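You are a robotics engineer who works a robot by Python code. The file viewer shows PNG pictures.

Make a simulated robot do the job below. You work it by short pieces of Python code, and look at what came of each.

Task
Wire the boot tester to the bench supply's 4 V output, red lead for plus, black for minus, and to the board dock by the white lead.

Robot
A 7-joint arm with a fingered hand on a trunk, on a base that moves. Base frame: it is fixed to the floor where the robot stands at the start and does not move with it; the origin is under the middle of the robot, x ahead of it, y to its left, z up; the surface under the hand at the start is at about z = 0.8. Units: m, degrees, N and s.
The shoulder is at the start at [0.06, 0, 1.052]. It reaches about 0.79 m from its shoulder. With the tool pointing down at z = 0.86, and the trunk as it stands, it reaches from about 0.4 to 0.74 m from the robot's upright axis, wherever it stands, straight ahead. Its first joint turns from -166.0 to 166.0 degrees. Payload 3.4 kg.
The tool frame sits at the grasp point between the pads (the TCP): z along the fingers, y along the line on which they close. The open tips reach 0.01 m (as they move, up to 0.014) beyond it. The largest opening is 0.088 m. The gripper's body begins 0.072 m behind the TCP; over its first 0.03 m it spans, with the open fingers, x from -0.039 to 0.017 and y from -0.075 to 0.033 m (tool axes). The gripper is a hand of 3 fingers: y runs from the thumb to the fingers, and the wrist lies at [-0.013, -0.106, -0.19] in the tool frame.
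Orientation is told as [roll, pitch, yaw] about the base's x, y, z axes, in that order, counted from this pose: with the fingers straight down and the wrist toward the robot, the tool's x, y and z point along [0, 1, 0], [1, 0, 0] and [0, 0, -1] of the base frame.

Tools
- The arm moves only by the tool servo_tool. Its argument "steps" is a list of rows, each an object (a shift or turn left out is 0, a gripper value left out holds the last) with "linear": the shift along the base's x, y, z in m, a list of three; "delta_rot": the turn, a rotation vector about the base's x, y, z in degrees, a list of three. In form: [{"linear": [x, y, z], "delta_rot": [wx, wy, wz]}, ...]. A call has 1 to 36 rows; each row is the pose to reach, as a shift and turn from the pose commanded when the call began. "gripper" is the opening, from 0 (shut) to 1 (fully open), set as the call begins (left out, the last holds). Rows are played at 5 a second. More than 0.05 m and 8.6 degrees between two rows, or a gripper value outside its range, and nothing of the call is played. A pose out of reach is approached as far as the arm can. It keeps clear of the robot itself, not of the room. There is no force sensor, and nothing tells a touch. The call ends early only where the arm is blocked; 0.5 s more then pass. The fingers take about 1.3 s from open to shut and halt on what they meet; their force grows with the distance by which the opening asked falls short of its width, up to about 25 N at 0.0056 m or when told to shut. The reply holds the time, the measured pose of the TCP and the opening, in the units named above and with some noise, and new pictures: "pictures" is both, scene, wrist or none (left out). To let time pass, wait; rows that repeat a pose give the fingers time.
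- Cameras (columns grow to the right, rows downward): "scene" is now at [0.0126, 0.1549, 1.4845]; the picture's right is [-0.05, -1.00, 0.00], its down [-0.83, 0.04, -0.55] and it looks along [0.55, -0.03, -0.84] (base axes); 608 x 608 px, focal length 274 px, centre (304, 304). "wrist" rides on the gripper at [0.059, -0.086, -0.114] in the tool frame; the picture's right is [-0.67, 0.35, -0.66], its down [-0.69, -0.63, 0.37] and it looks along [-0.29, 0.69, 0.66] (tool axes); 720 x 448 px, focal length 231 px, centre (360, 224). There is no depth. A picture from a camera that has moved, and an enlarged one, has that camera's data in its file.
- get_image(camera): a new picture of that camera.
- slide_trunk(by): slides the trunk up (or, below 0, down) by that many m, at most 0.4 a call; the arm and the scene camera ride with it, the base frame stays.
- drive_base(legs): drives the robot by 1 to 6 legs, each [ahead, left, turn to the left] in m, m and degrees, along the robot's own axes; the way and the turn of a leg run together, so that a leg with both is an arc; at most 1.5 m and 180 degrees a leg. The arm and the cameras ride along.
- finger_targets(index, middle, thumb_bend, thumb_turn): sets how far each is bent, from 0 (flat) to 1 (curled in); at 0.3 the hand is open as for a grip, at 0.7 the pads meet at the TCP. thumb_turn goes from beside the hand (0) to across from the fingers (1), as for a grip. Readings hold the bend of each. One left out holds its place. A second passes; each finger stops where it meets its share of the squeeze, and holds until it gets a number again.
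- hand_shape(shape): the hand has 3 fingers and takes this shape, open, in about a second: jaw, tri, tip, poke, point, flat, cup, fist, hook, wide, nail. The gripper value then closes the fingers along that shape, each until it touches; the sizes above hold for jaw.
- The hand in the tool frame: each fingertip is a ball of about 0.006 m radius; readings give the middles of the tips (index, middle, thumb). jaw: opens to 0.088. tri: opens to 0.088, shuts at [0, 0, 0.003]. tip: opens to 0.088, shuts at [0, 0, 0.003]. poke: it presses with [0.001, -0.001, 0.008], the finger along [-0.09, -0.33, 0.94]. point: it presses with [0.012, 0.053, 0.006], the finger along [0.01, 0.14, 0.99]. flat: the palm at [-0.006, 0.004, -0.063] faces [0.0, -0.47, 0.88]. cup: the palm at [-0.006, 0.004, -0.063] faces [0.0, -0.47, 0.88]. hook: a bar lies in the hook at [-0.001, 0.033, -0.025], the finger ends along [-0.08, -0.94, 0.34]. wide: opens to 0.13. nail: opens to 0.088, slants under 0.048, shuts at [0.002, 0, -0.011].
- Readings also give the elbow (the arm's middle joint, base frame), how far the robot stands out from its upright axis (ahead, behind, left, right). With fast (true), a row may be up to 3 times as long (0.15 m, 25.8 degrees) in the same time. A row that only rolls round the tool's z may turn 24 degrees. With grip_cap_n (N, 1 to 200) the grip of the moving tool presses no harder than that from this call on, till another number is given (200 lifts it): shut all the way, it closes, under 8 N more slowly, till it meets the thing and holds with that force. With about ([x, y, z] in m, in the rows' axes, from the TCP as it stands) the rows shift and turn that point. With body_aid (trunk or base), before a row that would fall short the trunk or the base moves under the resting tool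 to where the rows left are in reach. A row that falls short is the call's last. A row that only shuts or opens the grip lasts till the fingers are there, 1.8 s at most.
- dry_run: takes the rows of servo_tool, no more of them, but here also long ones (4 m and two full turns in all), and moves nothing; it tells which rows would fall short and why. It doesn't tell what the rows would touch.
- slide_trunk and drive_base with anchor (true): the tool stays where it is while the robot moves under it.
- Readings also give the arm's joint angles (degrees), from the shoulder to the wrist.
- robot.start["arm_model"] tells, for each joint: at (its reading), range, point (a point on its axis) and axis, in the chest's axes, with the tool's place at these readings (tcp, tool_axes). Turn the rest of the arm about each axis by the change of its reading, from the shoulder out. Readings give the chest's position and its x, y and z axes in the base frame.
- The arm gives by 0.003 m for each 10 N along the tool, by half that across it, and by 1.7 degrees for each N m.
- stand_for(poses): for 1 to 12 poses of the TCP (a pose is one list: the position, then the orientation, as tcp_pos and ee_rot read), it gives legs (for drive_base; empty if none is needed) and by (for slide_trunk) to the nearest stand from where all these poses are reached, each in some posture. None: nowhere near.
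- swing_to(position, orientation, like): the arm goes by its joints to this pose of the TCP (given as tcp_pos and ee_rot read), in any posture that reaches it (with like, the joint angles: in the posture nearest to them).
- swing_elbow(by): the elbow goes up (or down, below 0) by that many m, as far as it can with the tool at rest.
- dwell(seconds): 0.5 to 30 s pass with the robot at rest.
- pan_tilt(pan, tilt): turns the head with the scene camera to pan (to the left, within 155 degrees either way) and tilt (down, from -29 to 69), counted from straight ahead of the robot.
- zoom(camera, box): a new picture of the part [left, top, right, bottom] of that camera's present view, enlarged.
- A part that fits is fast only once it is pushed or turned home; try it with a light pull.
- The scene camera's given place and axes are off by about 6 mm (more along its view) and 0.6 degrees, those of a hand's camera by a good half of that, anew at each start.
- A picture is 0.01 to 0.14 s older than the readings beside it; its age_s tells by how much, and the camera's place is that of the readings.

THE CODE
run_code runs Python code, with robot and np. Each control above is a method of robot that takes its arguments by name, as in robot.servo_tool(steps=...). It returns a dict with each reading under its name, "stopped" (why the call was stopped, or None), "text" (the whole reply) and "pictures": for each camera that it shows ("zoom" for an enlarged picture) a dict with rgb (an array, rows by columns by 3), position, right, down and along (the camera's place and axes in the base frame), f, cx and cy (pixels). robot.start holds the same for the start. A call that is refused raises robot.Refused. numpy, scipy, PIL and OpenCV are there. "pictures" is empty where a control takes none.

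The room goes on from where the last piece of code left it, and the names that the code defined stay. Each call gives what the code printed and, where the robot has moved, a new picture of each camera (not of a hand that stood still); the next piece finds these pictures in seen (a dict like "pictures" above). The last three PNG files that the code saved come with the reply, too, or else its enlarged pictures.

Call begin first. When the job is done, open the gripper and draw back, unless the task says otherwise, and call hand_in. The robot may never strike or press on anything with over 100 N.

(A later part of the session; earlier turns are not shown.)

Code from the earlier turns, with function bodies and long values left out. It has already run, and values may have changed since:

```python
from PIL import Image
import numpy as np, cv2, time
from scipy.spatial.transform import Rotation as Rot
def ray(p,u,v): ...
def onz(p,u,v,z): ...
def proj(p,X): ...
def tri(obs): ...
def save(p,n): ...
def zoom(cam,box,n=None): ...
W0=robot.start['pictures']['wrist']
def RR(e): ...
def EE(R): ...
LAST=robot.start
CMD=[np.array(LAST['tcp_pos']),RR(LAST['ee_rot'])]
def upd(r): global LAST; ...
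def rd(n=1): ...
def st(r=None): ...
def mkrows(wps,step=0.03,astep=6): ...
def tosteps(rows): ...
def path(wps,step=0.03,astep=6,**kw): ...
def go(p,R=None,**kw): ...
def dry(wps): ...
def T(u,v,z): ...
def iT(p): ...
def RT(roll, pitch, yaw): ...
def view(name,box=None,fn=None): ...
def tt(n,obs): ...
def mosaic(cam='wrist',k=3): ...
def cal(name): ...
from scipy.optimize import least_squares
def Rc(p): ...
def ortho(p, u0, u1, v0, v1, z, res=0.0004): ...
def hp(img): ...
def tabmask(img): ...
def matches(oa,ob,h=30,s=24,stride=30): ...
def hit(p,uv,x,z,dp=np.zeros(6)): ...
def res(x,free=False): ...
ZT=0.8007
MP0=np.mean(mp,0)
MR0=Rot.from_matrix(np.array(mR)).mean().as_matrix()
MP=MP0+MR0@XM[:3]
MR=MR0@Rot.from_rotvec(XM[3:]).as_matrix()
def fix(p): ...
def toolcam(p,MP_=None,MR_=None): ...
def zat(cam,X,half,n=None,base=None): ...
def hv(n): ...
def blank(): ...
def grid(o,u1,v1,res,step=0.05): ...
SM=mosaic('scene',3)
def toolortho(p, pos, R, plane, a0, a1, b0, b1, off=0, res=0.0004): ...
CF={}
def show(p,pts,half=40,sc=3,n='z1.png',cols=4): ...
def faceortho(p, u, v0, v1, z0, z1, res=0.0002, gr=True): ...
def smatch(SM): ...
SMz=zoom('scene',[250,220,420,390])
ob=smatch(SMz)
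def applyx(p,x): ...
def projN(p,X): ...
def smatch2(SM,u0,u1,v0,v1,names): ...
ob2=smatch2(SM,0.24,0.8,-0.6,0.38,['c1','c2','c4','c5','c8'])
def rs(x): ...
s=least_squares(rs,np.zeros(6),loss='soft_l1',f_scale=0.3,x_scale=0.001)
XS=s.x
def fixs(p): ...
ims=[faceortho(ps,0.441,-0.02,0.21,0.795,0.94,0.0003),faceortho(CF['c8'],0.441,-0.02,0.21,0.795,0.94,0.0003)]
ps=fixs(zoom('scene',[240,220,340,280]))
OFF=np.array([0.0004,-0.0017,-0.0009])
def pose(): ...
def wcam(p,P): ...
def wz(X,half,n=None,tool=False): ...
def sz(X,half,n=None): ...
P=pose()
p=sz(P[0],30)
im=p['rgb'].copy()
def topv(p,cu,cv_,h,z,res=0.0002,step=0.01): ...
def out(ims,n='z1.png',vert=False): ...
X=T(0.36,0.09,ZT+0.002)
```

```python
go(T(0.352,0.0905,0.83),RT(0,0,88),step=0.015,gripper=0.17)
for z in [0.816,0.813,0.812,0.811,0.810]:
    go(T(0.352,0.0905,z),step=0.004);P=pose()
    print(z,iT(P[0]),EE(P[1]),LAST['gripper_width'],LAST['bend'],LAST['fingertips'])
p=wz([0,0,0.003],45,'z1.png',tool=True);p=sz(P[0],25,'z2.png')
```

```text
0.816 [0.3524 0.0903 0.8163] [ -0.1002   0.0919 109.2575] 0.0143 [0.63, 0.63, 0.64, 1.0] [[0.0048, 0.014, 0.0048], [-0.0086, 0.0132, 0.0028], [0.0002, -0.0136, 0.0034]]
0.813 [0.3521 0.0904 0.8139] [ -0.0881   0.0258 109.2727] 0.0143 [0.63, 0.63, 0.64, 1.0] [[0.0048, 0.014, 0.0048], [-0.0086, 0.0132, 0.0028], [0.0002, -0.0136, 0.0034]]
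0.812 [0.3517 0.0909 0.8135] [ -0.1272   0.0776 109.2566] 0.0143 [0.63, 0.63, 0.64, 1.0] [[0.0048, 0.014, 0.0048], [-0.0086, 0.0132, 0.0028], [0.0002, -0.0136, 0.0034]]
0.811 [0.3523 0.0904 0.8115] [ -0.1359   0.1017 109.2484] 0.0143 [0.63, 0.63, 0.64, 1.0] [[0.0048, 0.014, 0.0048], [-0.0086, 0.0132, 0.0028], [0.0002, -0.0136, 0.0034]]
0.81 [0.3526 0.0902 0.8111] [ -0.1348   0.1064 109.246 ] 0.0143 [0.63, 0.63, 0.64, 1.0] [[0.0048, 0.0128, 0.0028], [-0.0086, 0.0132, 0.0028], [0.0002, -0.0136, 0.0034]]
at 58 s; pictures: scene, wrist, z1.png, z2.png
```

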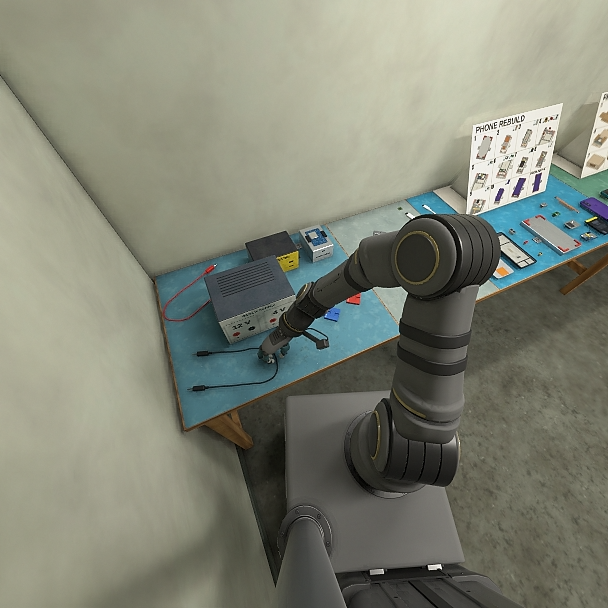

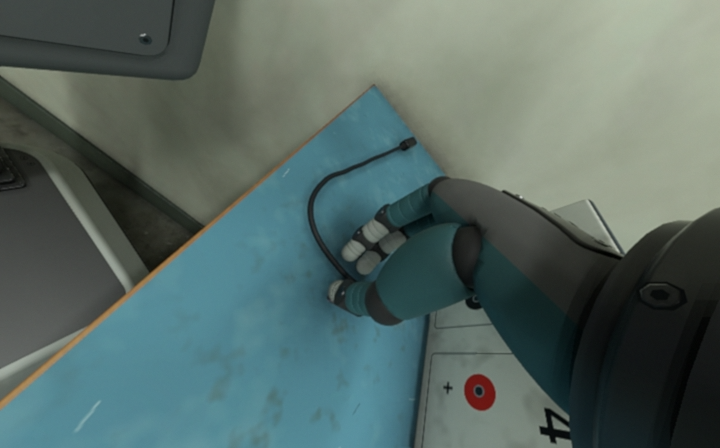

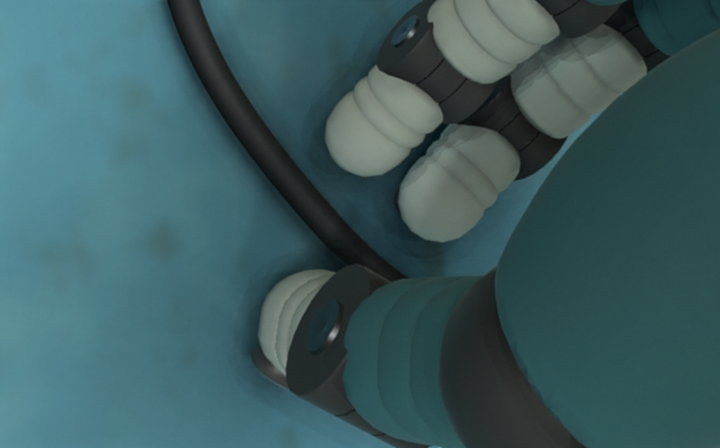

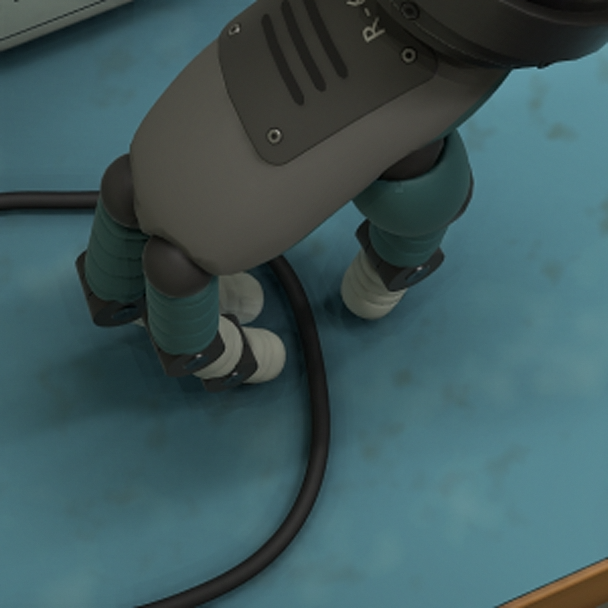

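```python
def grip(g,n=2,**kw):
    return upd(robot.servo_tool(steps=[{'linear':[0,0,0],'delta_rot':[0,0,0]}]*n,gripper=g,**kw))
grip(0.0,4);print(LAST['gripper_width'],LAST['bend'],LAST['fingertips'])
go(T(0.352,0.0905,0.835),step=0.005);P=pose();print(iT(P[0]),LAST['gripper_width'],LAST['bend'],LAST['fingertips'])
p=wz([0,0,0.003],45,'z1.png',tool=True);p=sz(P[0],25,'z2.png')
```

```text
0.0002 [0.72, 0.71, 0.7, 1.0] [[0.0049, -0.0015, 0.0013], [-0.009, 0.0019, 0.0045], [-0.0015, 0.0012, 0.0018]]
[0.3534 0.0891 0.8341] 0.0002 [0.71, 0.75, 0.7, 1.0] [[0.0047, -0.0011, 0.0027], [-0.0089, -0.0068, -0.0016], [-0.0021, 0.006, -0.0008]]
at 65 s; pictures: scene, wrist, z1.png, z2.png
```

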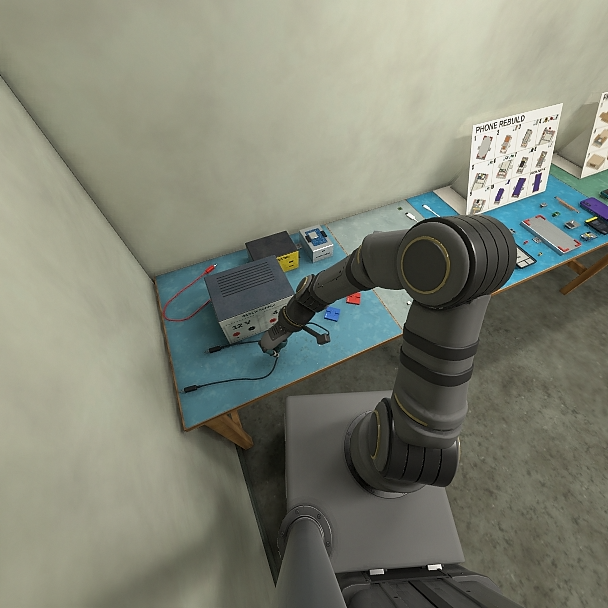

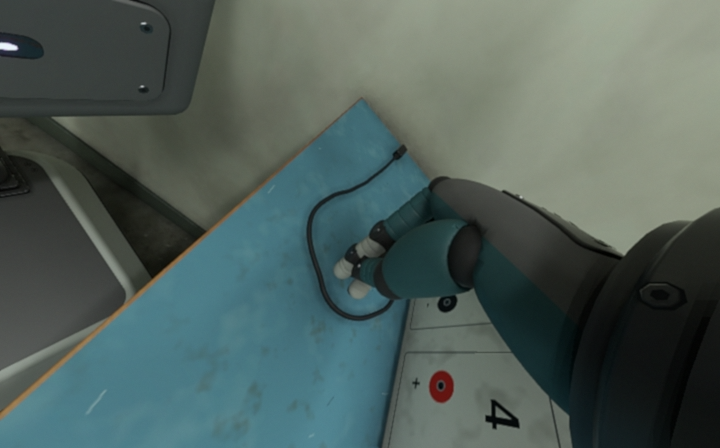

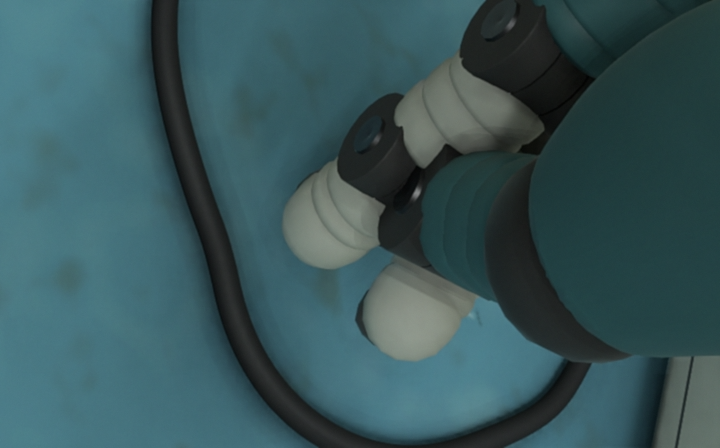

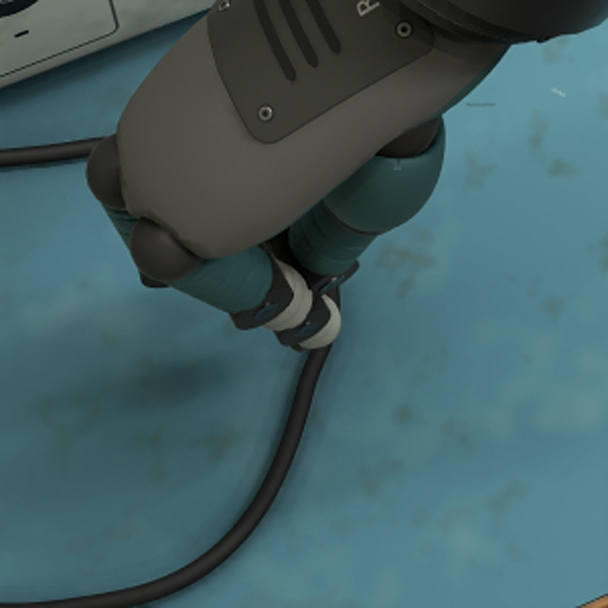

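```python
go(T(0.352,0.06,0.90),step=0.02,gripper=0.3)
go(T(0.36,-0.02,0.98),RT(0,20,60),step=0.03)
P=pose();st()
ps=sz(T(0.38,0.2,0.8),60)
pw=wcam(zoom('wrist',[60,0,460,250]),P)
out([topv(ps,0.40,0.20,0.15,ZT+0.005,0.0004,0.02),topv(pw,0.40,0.20,0.15,ZT+0.005,0.0004,0.02)])
```

```text
t 71.5 tcp [0.3433, 0.1121, 0.9801] rot [0.0, 20.3, 81.4] w 0.0122 q [18.5, -5.5, 31.8, 123.5, 22.2, 56.9, -79.4] elb [0.068, 0.0161, 1.3181]
at 74 s; pictures: scene, wrist, z1.png
```

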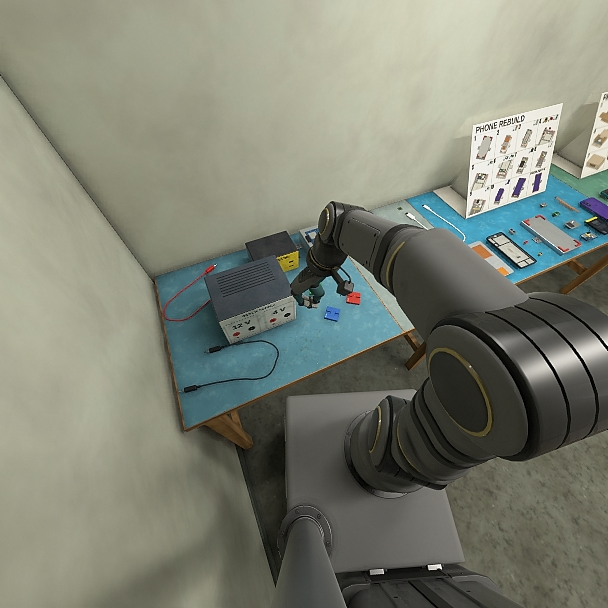

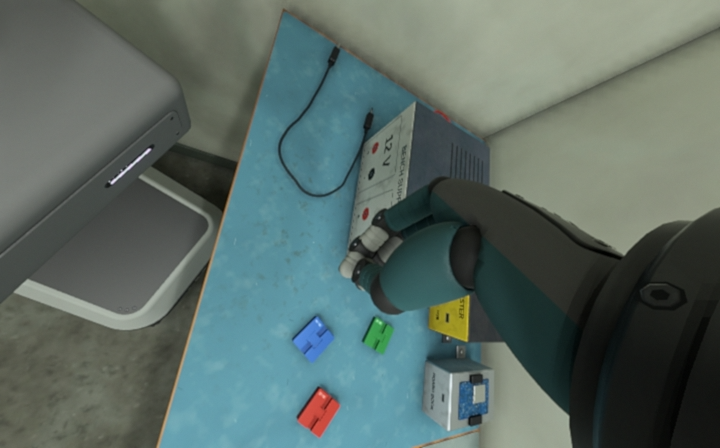

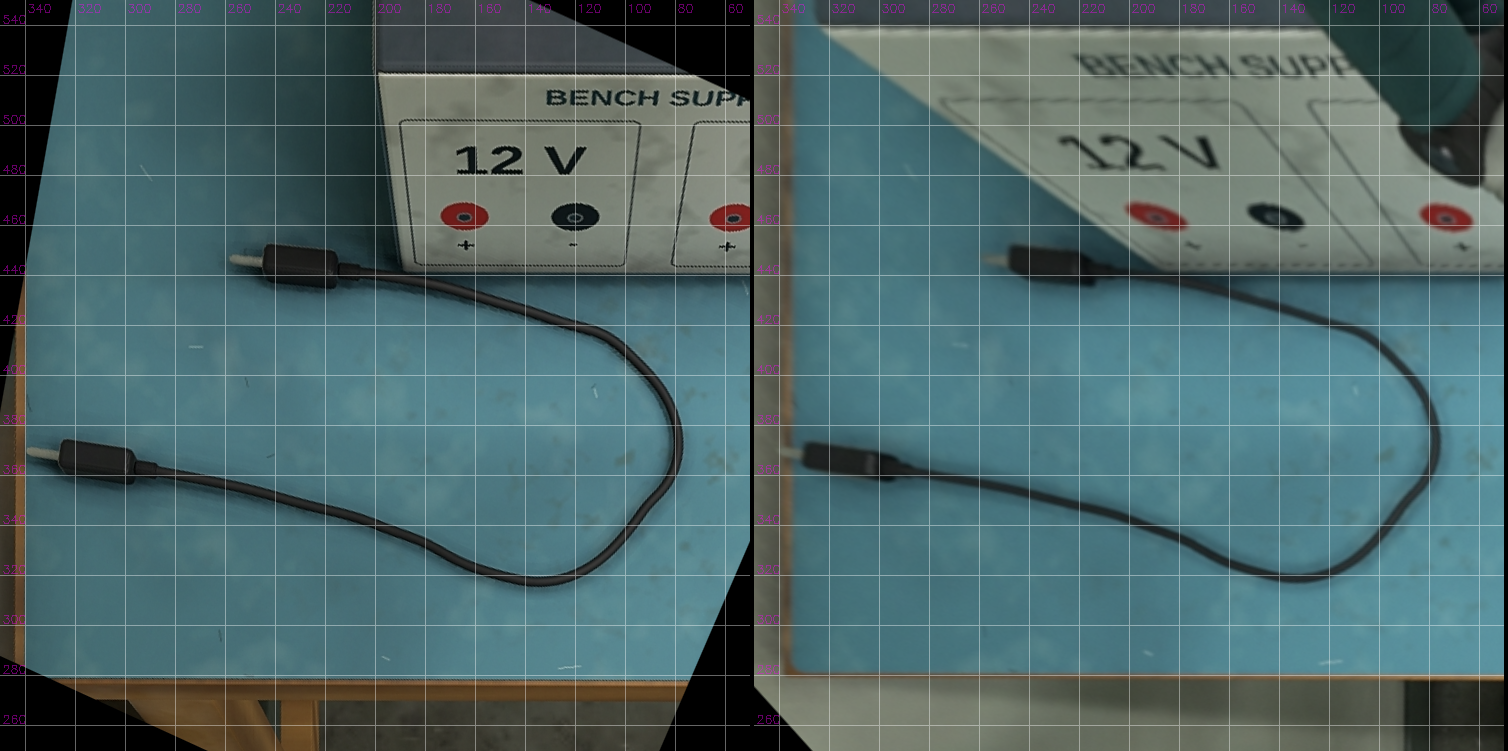

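```python
print(LAST['bend'],LAST['fingertips'])
grip(1.0,8);print(LAST['gripper_width'],LAST['bend'],LAST['fingertips'])
grip(0.17,8);print(LAST['gripper_width'],LAST['bend'],LAST['fingertips'])
print(dry([(T(0.355,0.088,0.85),RT(0,0,90)),(T(0.355,0.088,0.811),RT(0,0,90)),(T(0.335,-0.06,0.811),RT(0,0,90))]))
```

```text
[0.75, 0.76, 0.79, 1.0] [[0.0038, -0.0019, -0.0036], [-0.0091, -0.0025, -0.0069], [-0.0005, 0.0065, -0.0051]]
0.0812 [0.31, 0.3, 0.34, 0.98] [[0.0048, 0.0493, 0.0027], [-0.0103, 0.0506, 0.0038], [0.0, -0.0506, 0.001]]
0.014 [0.63, 0.63, 0.64, 1.0] [[0.0045, 0.0139, 0.0033], [-0.0103, 0.0146, 0.0027], [0.0002, -0.014, 0.0026]]
every row is in reach
fingertips at the last pose, as now bent (base frame): [[0.325, 0.077, 0.808], [0.339, 0.083, 0.808], [0.34, 0.053, 0.808]]
at 86 s; pictures: scene, wrist
```

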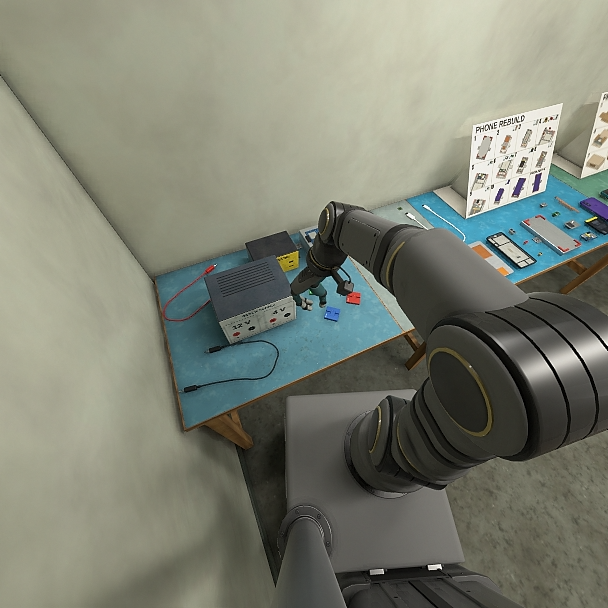

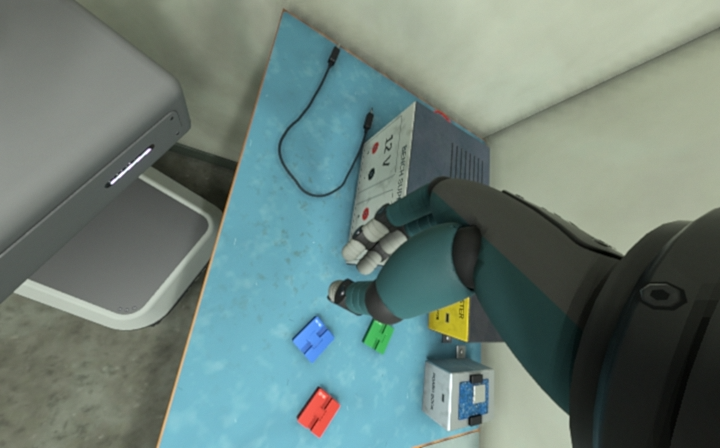

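```python
go(T(0.368,0.081,0.86),RT(0,0,90),step=0.025)
go(T(0.368,0.081,0.816),step=0.01)
go(T(0.368,0.081,0.8108),step=0.002)
go(T(0.358,0.02,0.8108),step=0.004)
P=pose();print(iT(P[0]),LAST['fingertips'])
ps=sz(T(0.38,0.15,0.8),70,'z1.png')
```

```text
[0.3588 0.0203 0.8114] [[0.0048, 0.0139, 0.003], [-0.0087, 0.0114, 0.0022], [0.0002, -0.014, 0.0026]]
at 95 s; pictures: scene, wrist, z1.png
```

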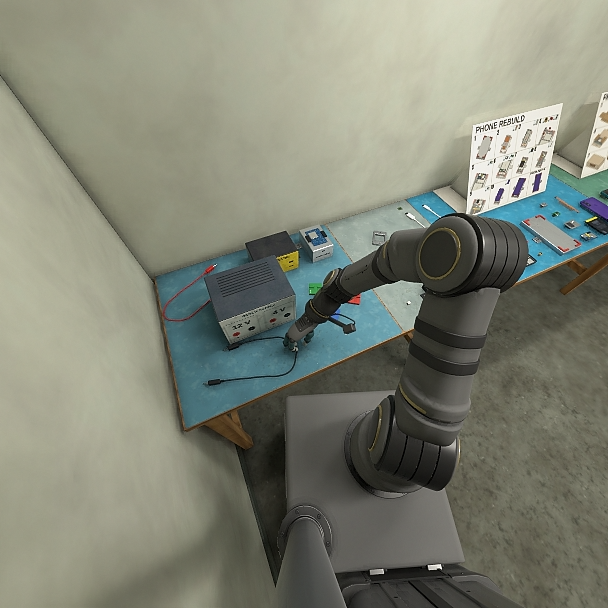

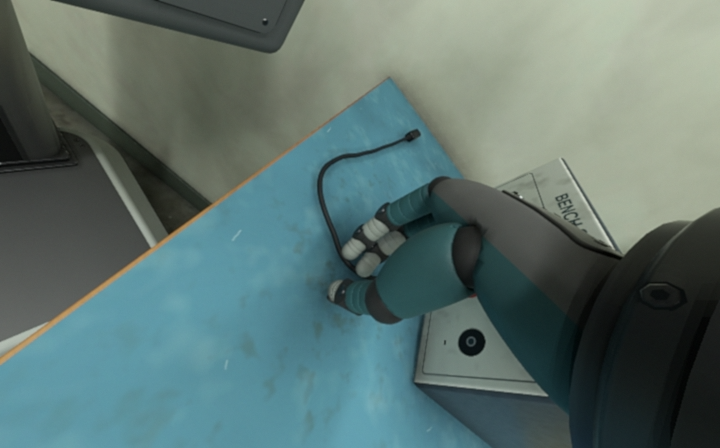

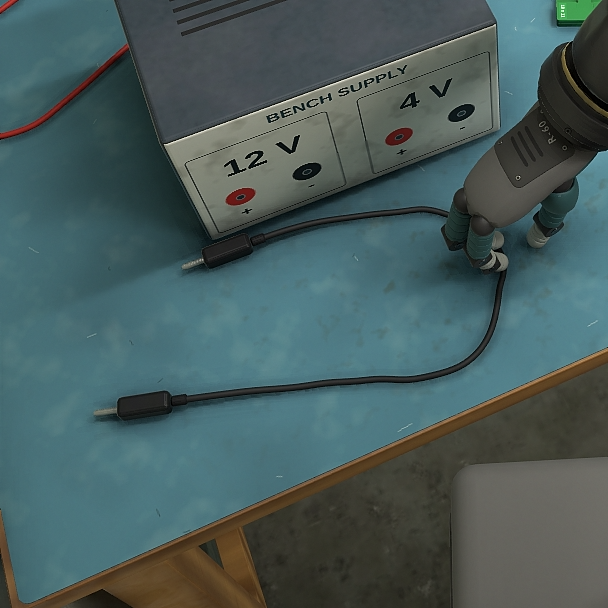

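```python
go(T(0.338,-0.07,0.8108),step=0.005)
go(T(0.338,-0.067,0.8108),step=0.005)
go(T(0.338,-0.067,0.86),step=0.012)
go(T(0.38,-0.08,0.96),RT(0,15,70),step=0.03)
P=pose()
ps=sz(T(0.36,0.08,0.8),70)
out([topv(ps,0.40,0.07,0.18,ZT+0.005,0.0004,0.02)])
```

```text
at 103 s; pictures: scene, wrist, z1.png
```

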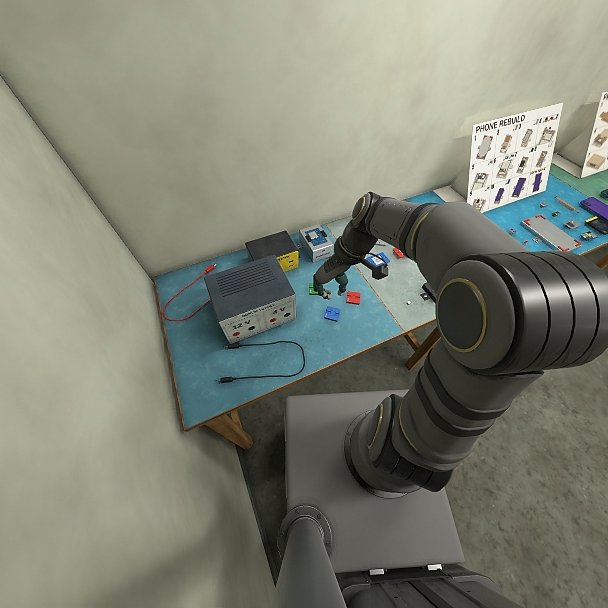

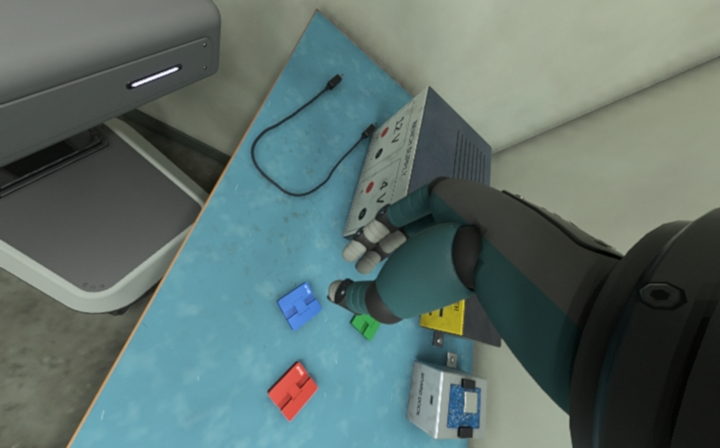

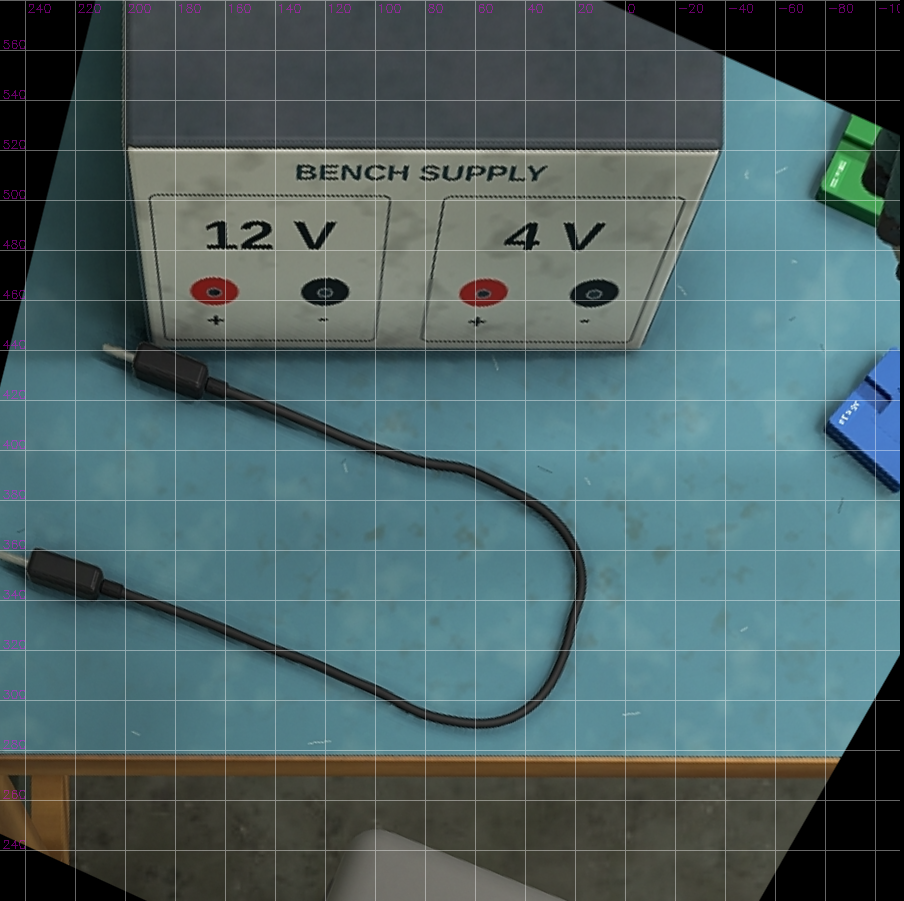

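```python
def RG(ang,tilt=0,roll=0,rev=False):
    """hand for a plug whose tip points at bench angle ang; tilt leans the hand toward the cord; roll>0 raises the wrist"""
    R=RT(0,0,ang+(-90 if rev else 90))
    a=T(np.cos(np.radians(ang)),np.sin(np.radians(ang)),0); side=np.cross([0,0,1],a)
    R=Rot.from_rotvec(-side*np.radians(tilt)).as_matrix()@R
    return Rot.from_rotvec(a*np.radians(roll)*(1 if rev else -1)).as_matrix()@R
HP={'idx':([0.005,0.014,0.003],0.007),'mid':([-0.009,0.014,0.003],0.007),'th':([0,-0.014,0.003],0.007),'pip1':([0.01,0.037,-0.028],0.009),'pip2':([-0.013,0.037,-0.028],0.009),'mcp1':([0.011,0.025,-0.06],0.009),'mcp2':([-0.014,0.025,-0.06],0.009),'thk':([0.003,-0.035,-0.035],0.011),'palm':([-0.005,-0.005,-0.08],0.022),'fl':([-0.013,-0.053,-0.12],0.042),'lk':([-0.013,-0.08,-0.155],0.042),'wr':([-0.013,-0.106,-0.19],0.055),'cam':([0.063,-0.093,-0.12],0.024)}
BOX={'supply':[0.442,0.587,-0.006,0.189,0.8,0.928],'tester':[0.616,0.712,-0.093,0.05,0.8,0.881],'dock':[0.616,0.71,-0.216,-0.143,0.8,0.865],'lwall':[-1,2,0.345,1,0,3],'bwall':[0.77,2,-3,1,0,3]}
def clear(pos,R,pr=True):
    o={}
    for b,x in BOX.items():
        lo,hi=np.array(x[0::2]),np.array(x[1::2]);best=(9,'')
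        for n,(c,r_) in HP.items():
            q=iT(pos+R@np.array(c));d=np.linalg.norm(np.maximum(0,np.maximum(lo-q,q-hi)))-r_
            if d<best[0]: best=(round(float(d),3),n)
        if best[0]<0.06:o[b]=best
    if pr: print(o)
    return o
for t in (0,10,15):
    R=RG(71,t,0,True);clear(T(0.35,0.224,0.812),R);print(iT(R@np.array([-0.013,-0.106,-0.19])))
R=RG(71,10,0,True)
print(dry([(T(0.35,0.12,0.98),R),(T(0.35,0.224,0.90),R),(T(0.35,0.224,0.812),R)]))
```

```text
{'supply': (0.053, 'pip2'), 'lwall': (0.007, 'cam')}
[-0.1045  0.0222  0.19  ]
{'supply': (0.053, 'pip1'), 'lwall': (0.028, 'cam')}
[-0.1151 -0.0088  0.1849]
{'supply': (0.053, 'pip1'), 'lwall': (0.039, 'cam')}
[-0.1203 -0.0239  0.1802]
every row is in reach
fingertips at the last pose, as now bent (base frame): [[0.258, 0.342, 0.81], [0.259, 0.328, 0.808], [0.231, 0.336, 0.809]]
at 103 s; pictures: scene, wrist
```

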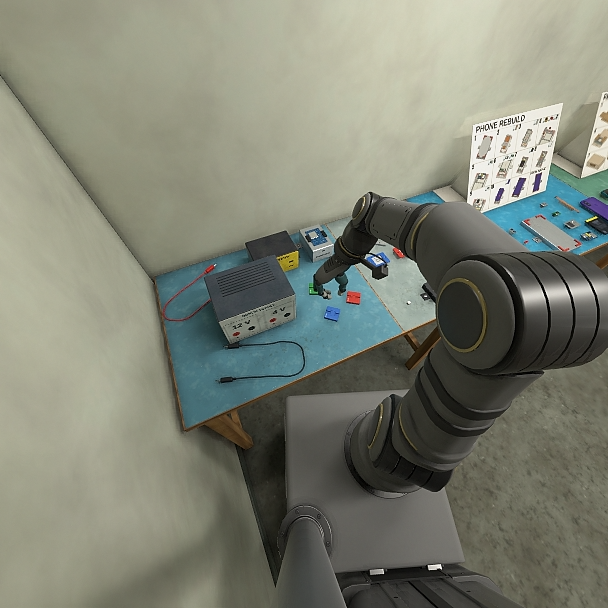

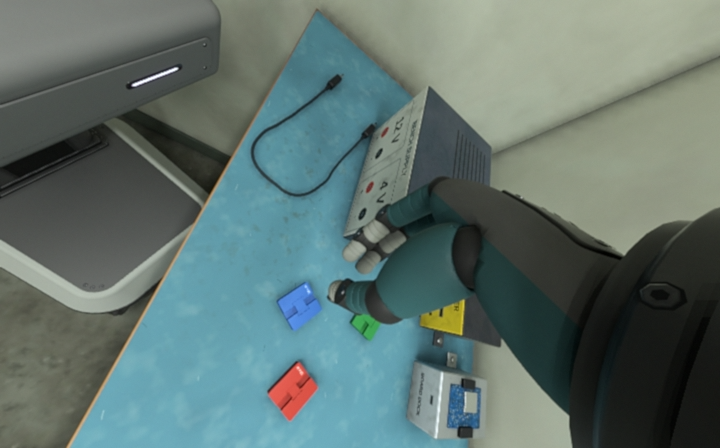

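```python
R=RG(71,10,0,True)
go(T(0.37,0.10,1.0),R,gripper=0.3);st()
go(T(0.35,0.20,0.92),R,step=0.02);st();print(iT(np.array(LAST['elbow'])))
go(T(0.35,0.215,0.86),R,step=0.015);st();print(iT(np.array(LAST['elbow'])))
P=pose();X=T(0.35,0.224,ZT+0.005)
pw=wcam(wz(X,45,'z1.png'),P)
out([topv(pw,0.35,0.224,0.035,ZT+0.006,0.00012),topv(sz(X,25),0.35,0.224,0.035,ZT+0.006,0.00012)],'z2.png')
```

```text
t 108.0 tcp [0.3083, 0.2269, 1.0] rot [9.9, 0.0, 2.5] w 0.0219 q [8.9, -34.1, 49.2, 139.9, 17.5, 29.0, 31.3] elb [-0.0615, 0.0438, 1.2815]
t 110.8 tcp [0.2546, 0.3133, 0.921] rot [9.9, -0.1, 2.5] w 0.0219 q [26.7, -18.9, 93.7, 135.5, -31.4, 23.4, 98.9] elb [-0.0021, 0.0675, 1.2956]
[0.0226 0.0637 1.2956]
t 113.3 tcp [0.2476, 0.3296, 0.8597] rot [10.0, -0.2, 2.5] w 0.0219 q [56.5, -24.1, 127.5, 133.9, -52.2, 17.9, 126.1] elb [0.0123, 0.1205, 1.2804]
[0.0552 0.1078 1.2804]
at 114 s; pictures: scene, wrist, z1.png, z2.png
```

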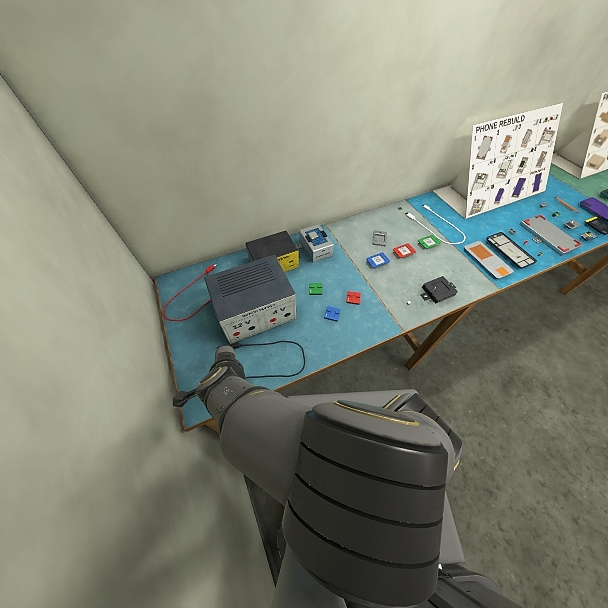

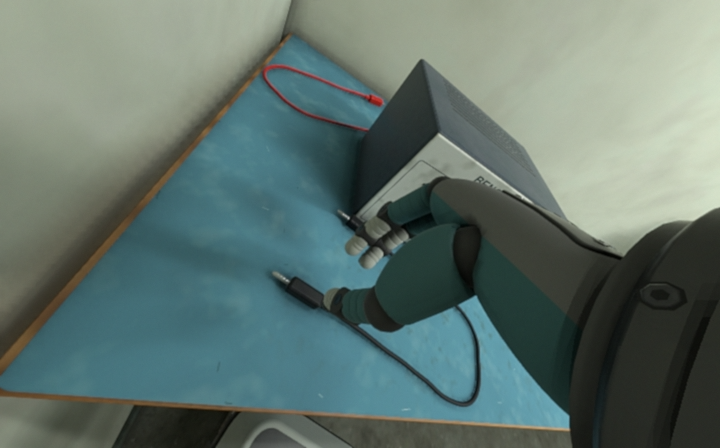

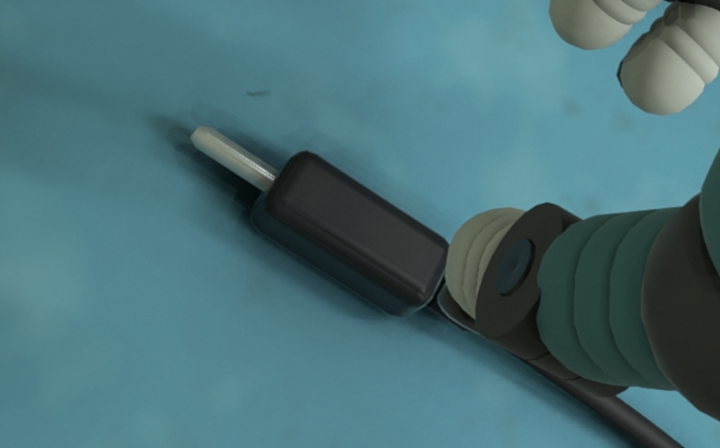

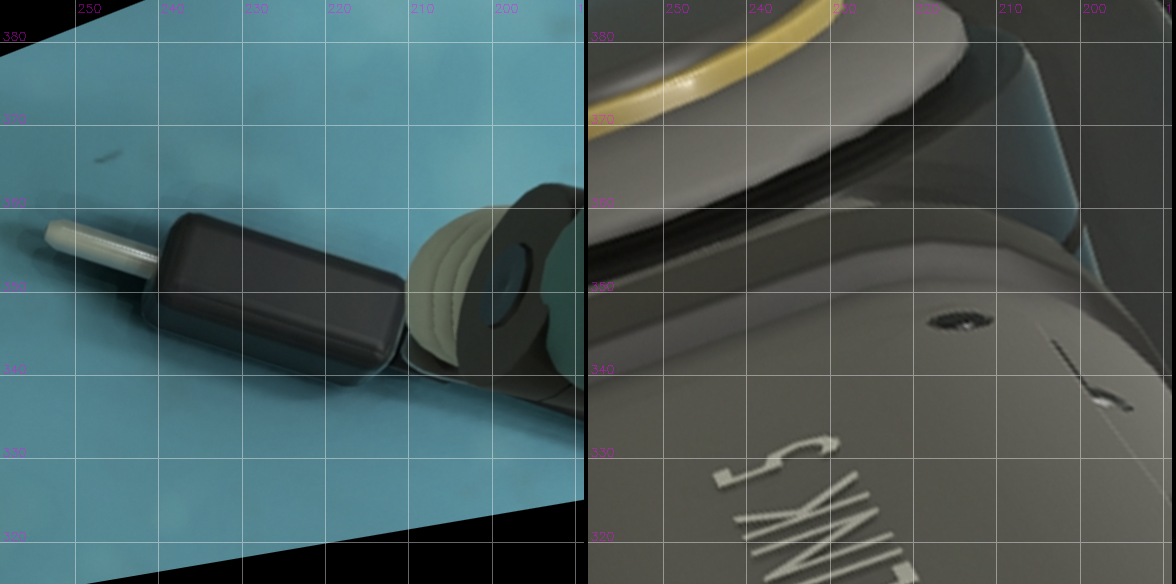

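```python
def goc(p,R=None,n=1,**kw):
    """go, then trim the remaining error by the readings"""
    p=np.array(p,float);go(p,R,**kw)
    P=pose();return P
R=RG(73.5,10,0,True);a=T(np.cos(np.radians(73.5)),np.sin(np.radians(73.5)),0)
G=T(0.3495,0.2255,0)+a*0.001
P=goc(G+[0,0,0.83],R,step=0.01,gripper=0.25);print(iT(P[0]-CMD[0]),EE(P[1]))
P=goc(G+[0,0,0.8110],step=0.004);print(iT(P[0]-CMD[0]),LAST['fingertips']);st()
wz([0,0,0.003],45,'z1.png',tool=True)
grip(0.0,10,grip_cap_n=10);print(LAST['gripper_width'],LAST['bend'],LAST['fingertips'])
wz([0,0,0.003],45,'z2.png',tool=True)
P=goc(G+[0,0,0.83],step=0.005);print(LAST['gripper_width'],LAST['bend'],LAST['fingertips'])
wz([0,0,0.003],45,'z3.png',tool=True)
```

```text
[ 0.0009 -0.0007 -0.0002] [9.7192 0.0642 4.85  ]
[ 0.0003 -0.0004  0.0004] [[0.0052, 0.0171, 0.004], [-0.0092, 0.0172, 0.0036], [-0.0004, -0.018, 0.0036]]
t 118.2 tcp [0.245, 0.3382, 0.8109] rot [9.7, 0.0, 4.8] w 0.0198 q [71.4, -31.4, 144.1, 131.5, -78.3, 15.6, 153.7] elb [0.0251, 0.1548, 1.2568]
0.0049 [0.67, 0.67, 0.68, 1.0] [[0.0048, 0.0077, 0.0041], [-0.0093, 0.0101, 0.0032], [-0.0002, -0.0106, 0.0033]]
0.0049 [0.67, 0.67, 0.68, 1.0] [[0.0048, 0.0077, 0.0041], [-0.0093, 0.0101, 0.0032], [-0.0002, -0.0106, 0.0033]]
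at 123 s; pictures: scene, wrist, z1.png, z2.png, z3.png
```

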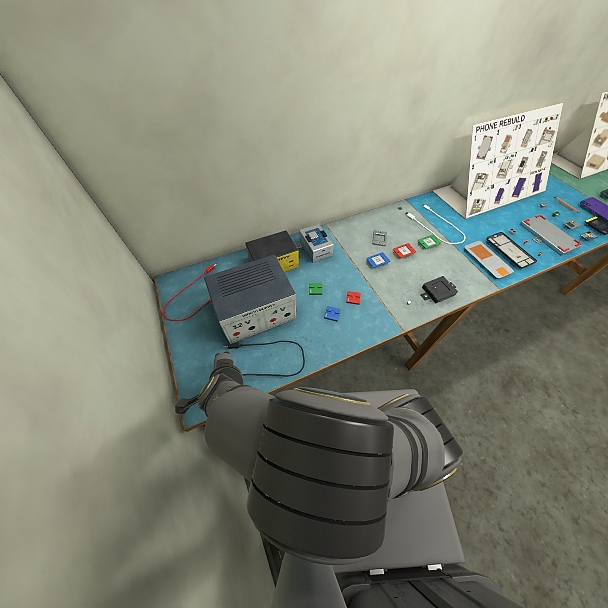

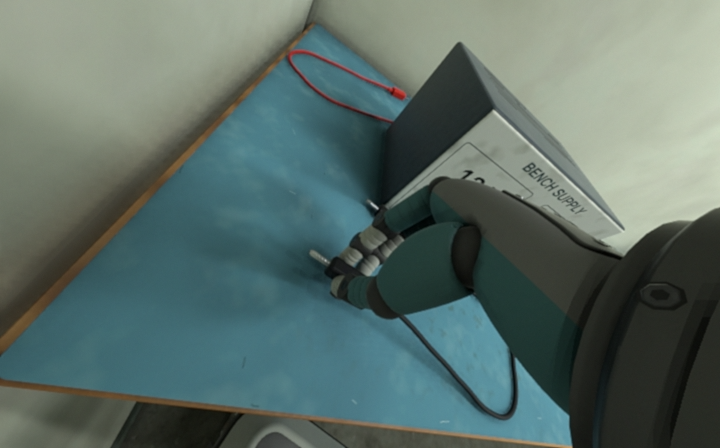

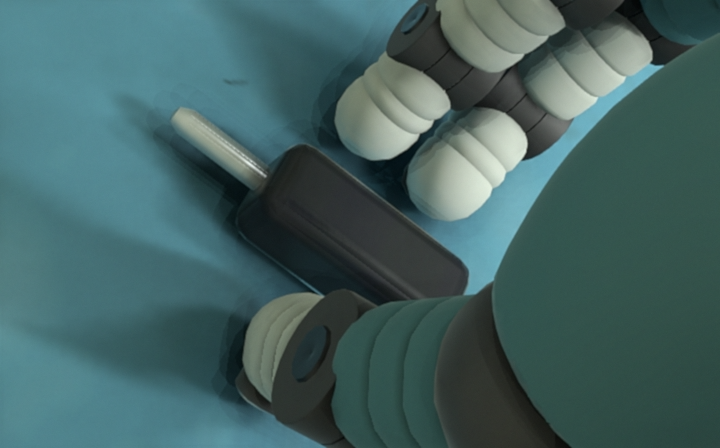

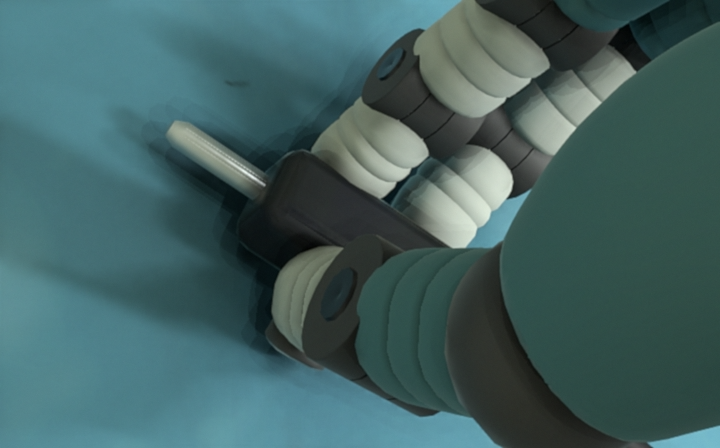

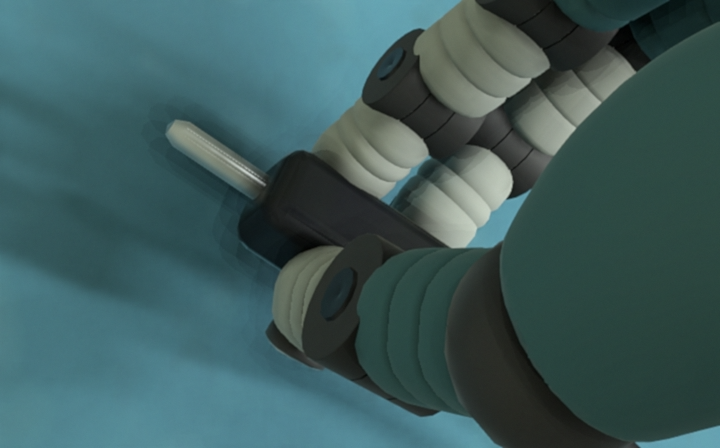

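```python
go(T(0.35,0.215,0.87),step=0.012);st()
go(T(0.35,0.18,0.95),step=0.015);st()
go(T(0.36,0.12,1.05),step=0.015);st()
print(LAST['gripper_width'])
```

```text
t 123.9 tcp [0.2489, 0.3281, 0.8695] rot [9.8, 0.1, 4.8] w 0.0049 q [64.5, -17.9, 135.1, 134.7, -61.9, 21.1, 129.5] elb [0.0375, 0.105, 1.2929]
t 125.7 tcp [0.2622, 0.2948, 0.9498] rot [9.8, 0.1, 4.8] w 0.0046 q [51.0, 12.6, 121.1, 137.5, -66.5, 43.4, 115.7] elb [0.106, -0.014, 1.3092]
t 127.8 tcp [0.2908, 0.2422, 1.052] rot [9.8, 0.1, 4.7] w 0.0046 q [61.9, 40.0, 134.3, 132.8, -66.0, 68.0, 95.5] elb [0.1534, -0.1196, 1.2655]
0.0046
at 128 s; pictures: scene, wrist
```

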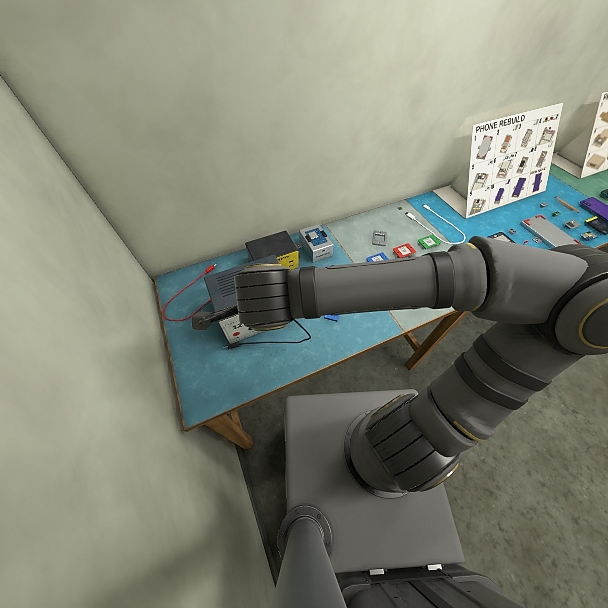

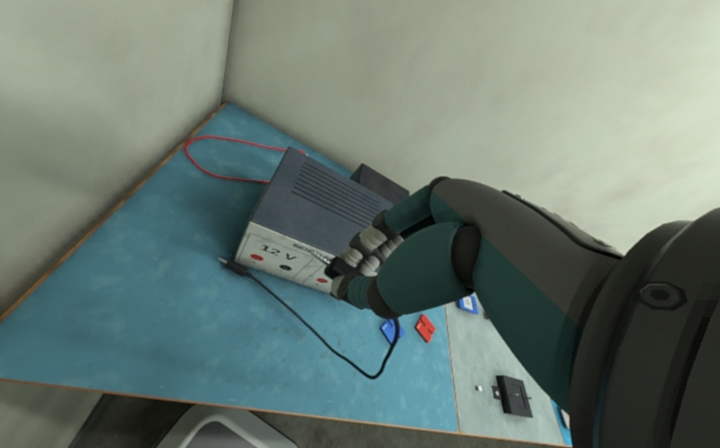

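```python
R=RG(73.5,10,0,True)
print(dry([(T(0.37,0.13,1.15),R),(T(0.37,0.13,1.28),R)]))
go(T(0.37,0.14,1.15),step=0.015);st()
go(T(0.37,0.15,1.25),step=0.012);st()
P=pose()
```

```text
every row is in reach
fingertips at the last pose, as now bent (base frame): [[0.306, 0.262, 1.277], [0.309, 0.248, 1.276], [0.287, 0.255, 1.277]]
t 129.8 tcp [0.2949, 0.264, 1.1507] rot [9.6, 0.1, 4.8] w 0.0046 q [56.1, 34.9, 137.0, 112.0, -58.2, 79.9, 84.7] elb [0.1504, -0.0954, 1.2772]
t 132.5 tcp [0.2903, 0.2737, 1.2476] rot [9.6, 0.1, 4.8] w 0.0046 q [50.2, 26.1, 135.5, 87.9, -52.7, 91.1, 73.4] elb [0.1381, -0.0599, 1.2961]
at 134 s; pictures: scene, wrist
```

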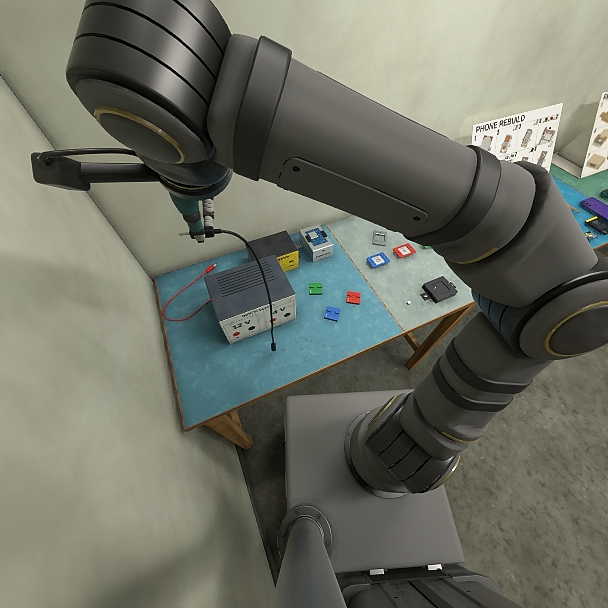

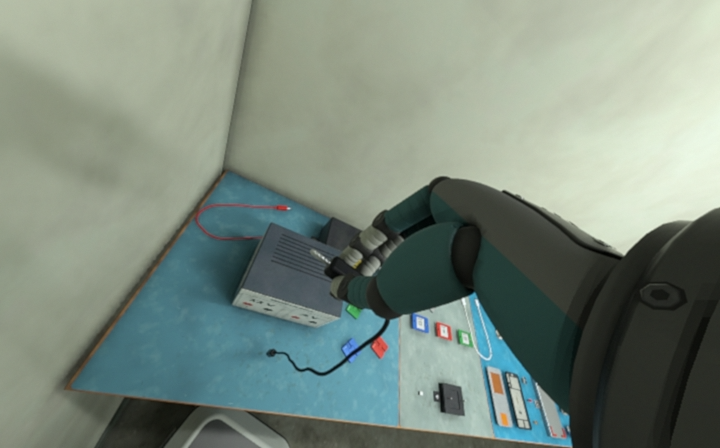

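```python
ps=fixs(zoom('scene',[245,310,305,370],'z1.png'));pw=wcam(zoom('wrist',[230,325,320,381],'z2.png'),P)
```

```text
at 136 s; pictures: z1.png, z2.png
```

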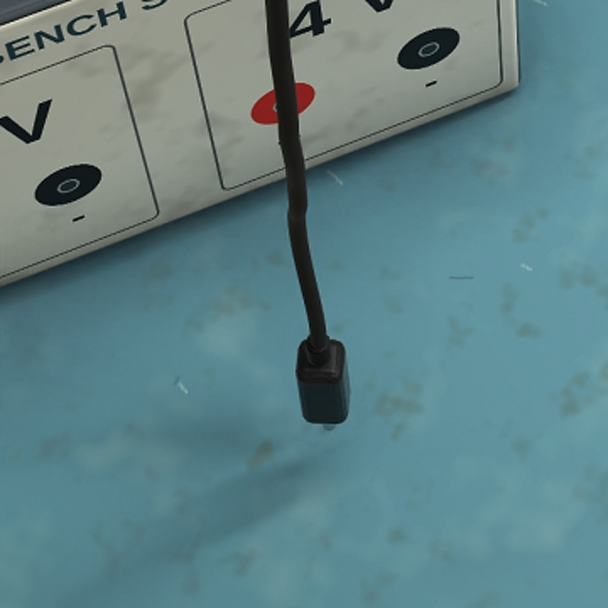

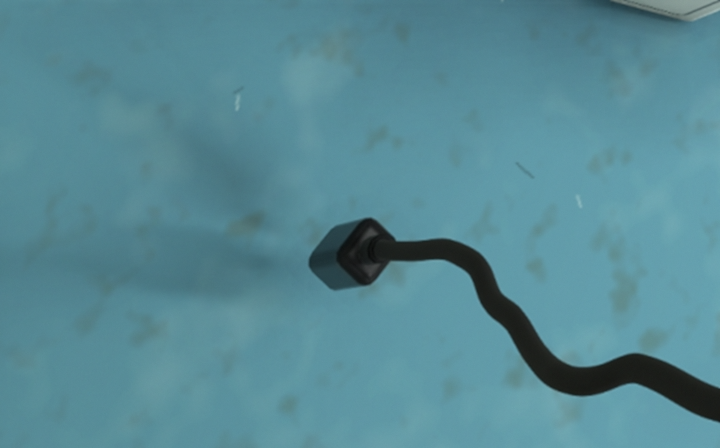

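```python
Xb=tt('B rear',[(ps,319,354),(pw,371,252)]);print('tcp',iT(P[0]),'offset',iT(Xb-P[0]))
R=RG(73.5,10,0,True)
print(dry([(T(0.45,0.08,1.27),R),(T(0.58,0.03,1.27),R),(T(0.58,0.03,1.23),R)]))
print(dry([(T(0.45,0.08,1.27),R),(T(0.56,0.03,1.24),R),(T(0.44,0.01,1.10),RG(50,10,0,True)),(T(0.38,0.0,0.98),RG(20,10,0,True)),(T(0.38,0.02,0.86),RG(0,10,0,True)),(T(0.43,0.02,0.845),RG(0,10,0,True))]))
clear(T(0.429,0.02,0.846),RG(0,10,0,True))
```

```text
B rear [0.3611 0.082  0.8609] [0.0009, 0.0009]
tcp [0.3706 0.1491 1.2481] offset [-0.0095 -0.0671 -0.3872]
every row is in reach
fingertips at the last pose, as now bent (base frame): [[0.538, 0.245, 1.227], [0.54, 0.23, 1.225], [0.519, 0.238, 1.227]]
every row is in reach
fingertips at the last pose, as now bent (base frame): [[0.402, 0.169, 0.842], [0.389, 0.163, 0.84], [0.391, 0.185, 0.842]]
{'supply': (0.001, 'idx')}
at 136 s; pictures: scene, wrist
```

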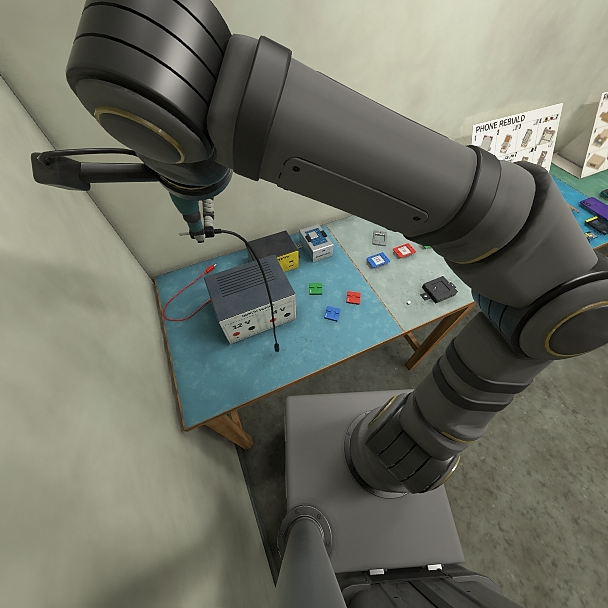

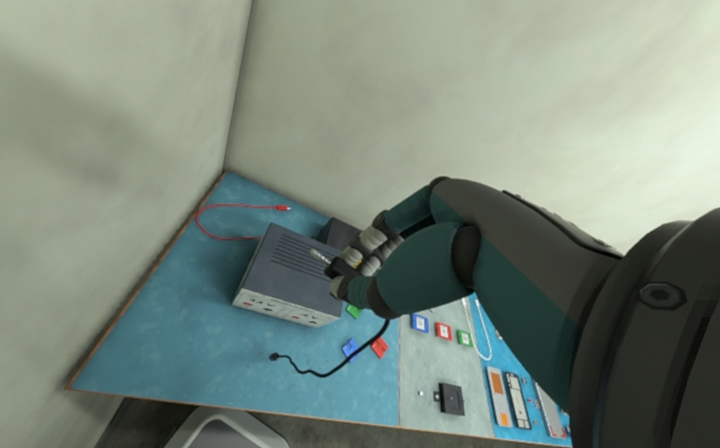

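```python
path([(T(0.37,0.14,1.27),None),(T(0.38,0.02,1.27),None),(T(0.45,0.018,1.27),None),(T(0.575,0.022,1.255),None)],step=0.008);st()
upd(robot.dwell(seconds=4));P=pose()
X=T(0.565,-0.045,0.85)
ps=sz(X,35,'z1.png');pw=wcam(wz(X,40,'z2.png'),P)
```

```text
t 146.2 tcp [0.5281, 0.2292, 1.2554] rot [9.6, 0.1, 4.8] w 0.0045 q [2.9, 41.3, 86.3, 37.1, -69.6, 90.2, 37.7] elb [0.2324, 0.0251, 1.2429]
at 151 s; pictures: scene, wrist, z1.png, z2.png
```

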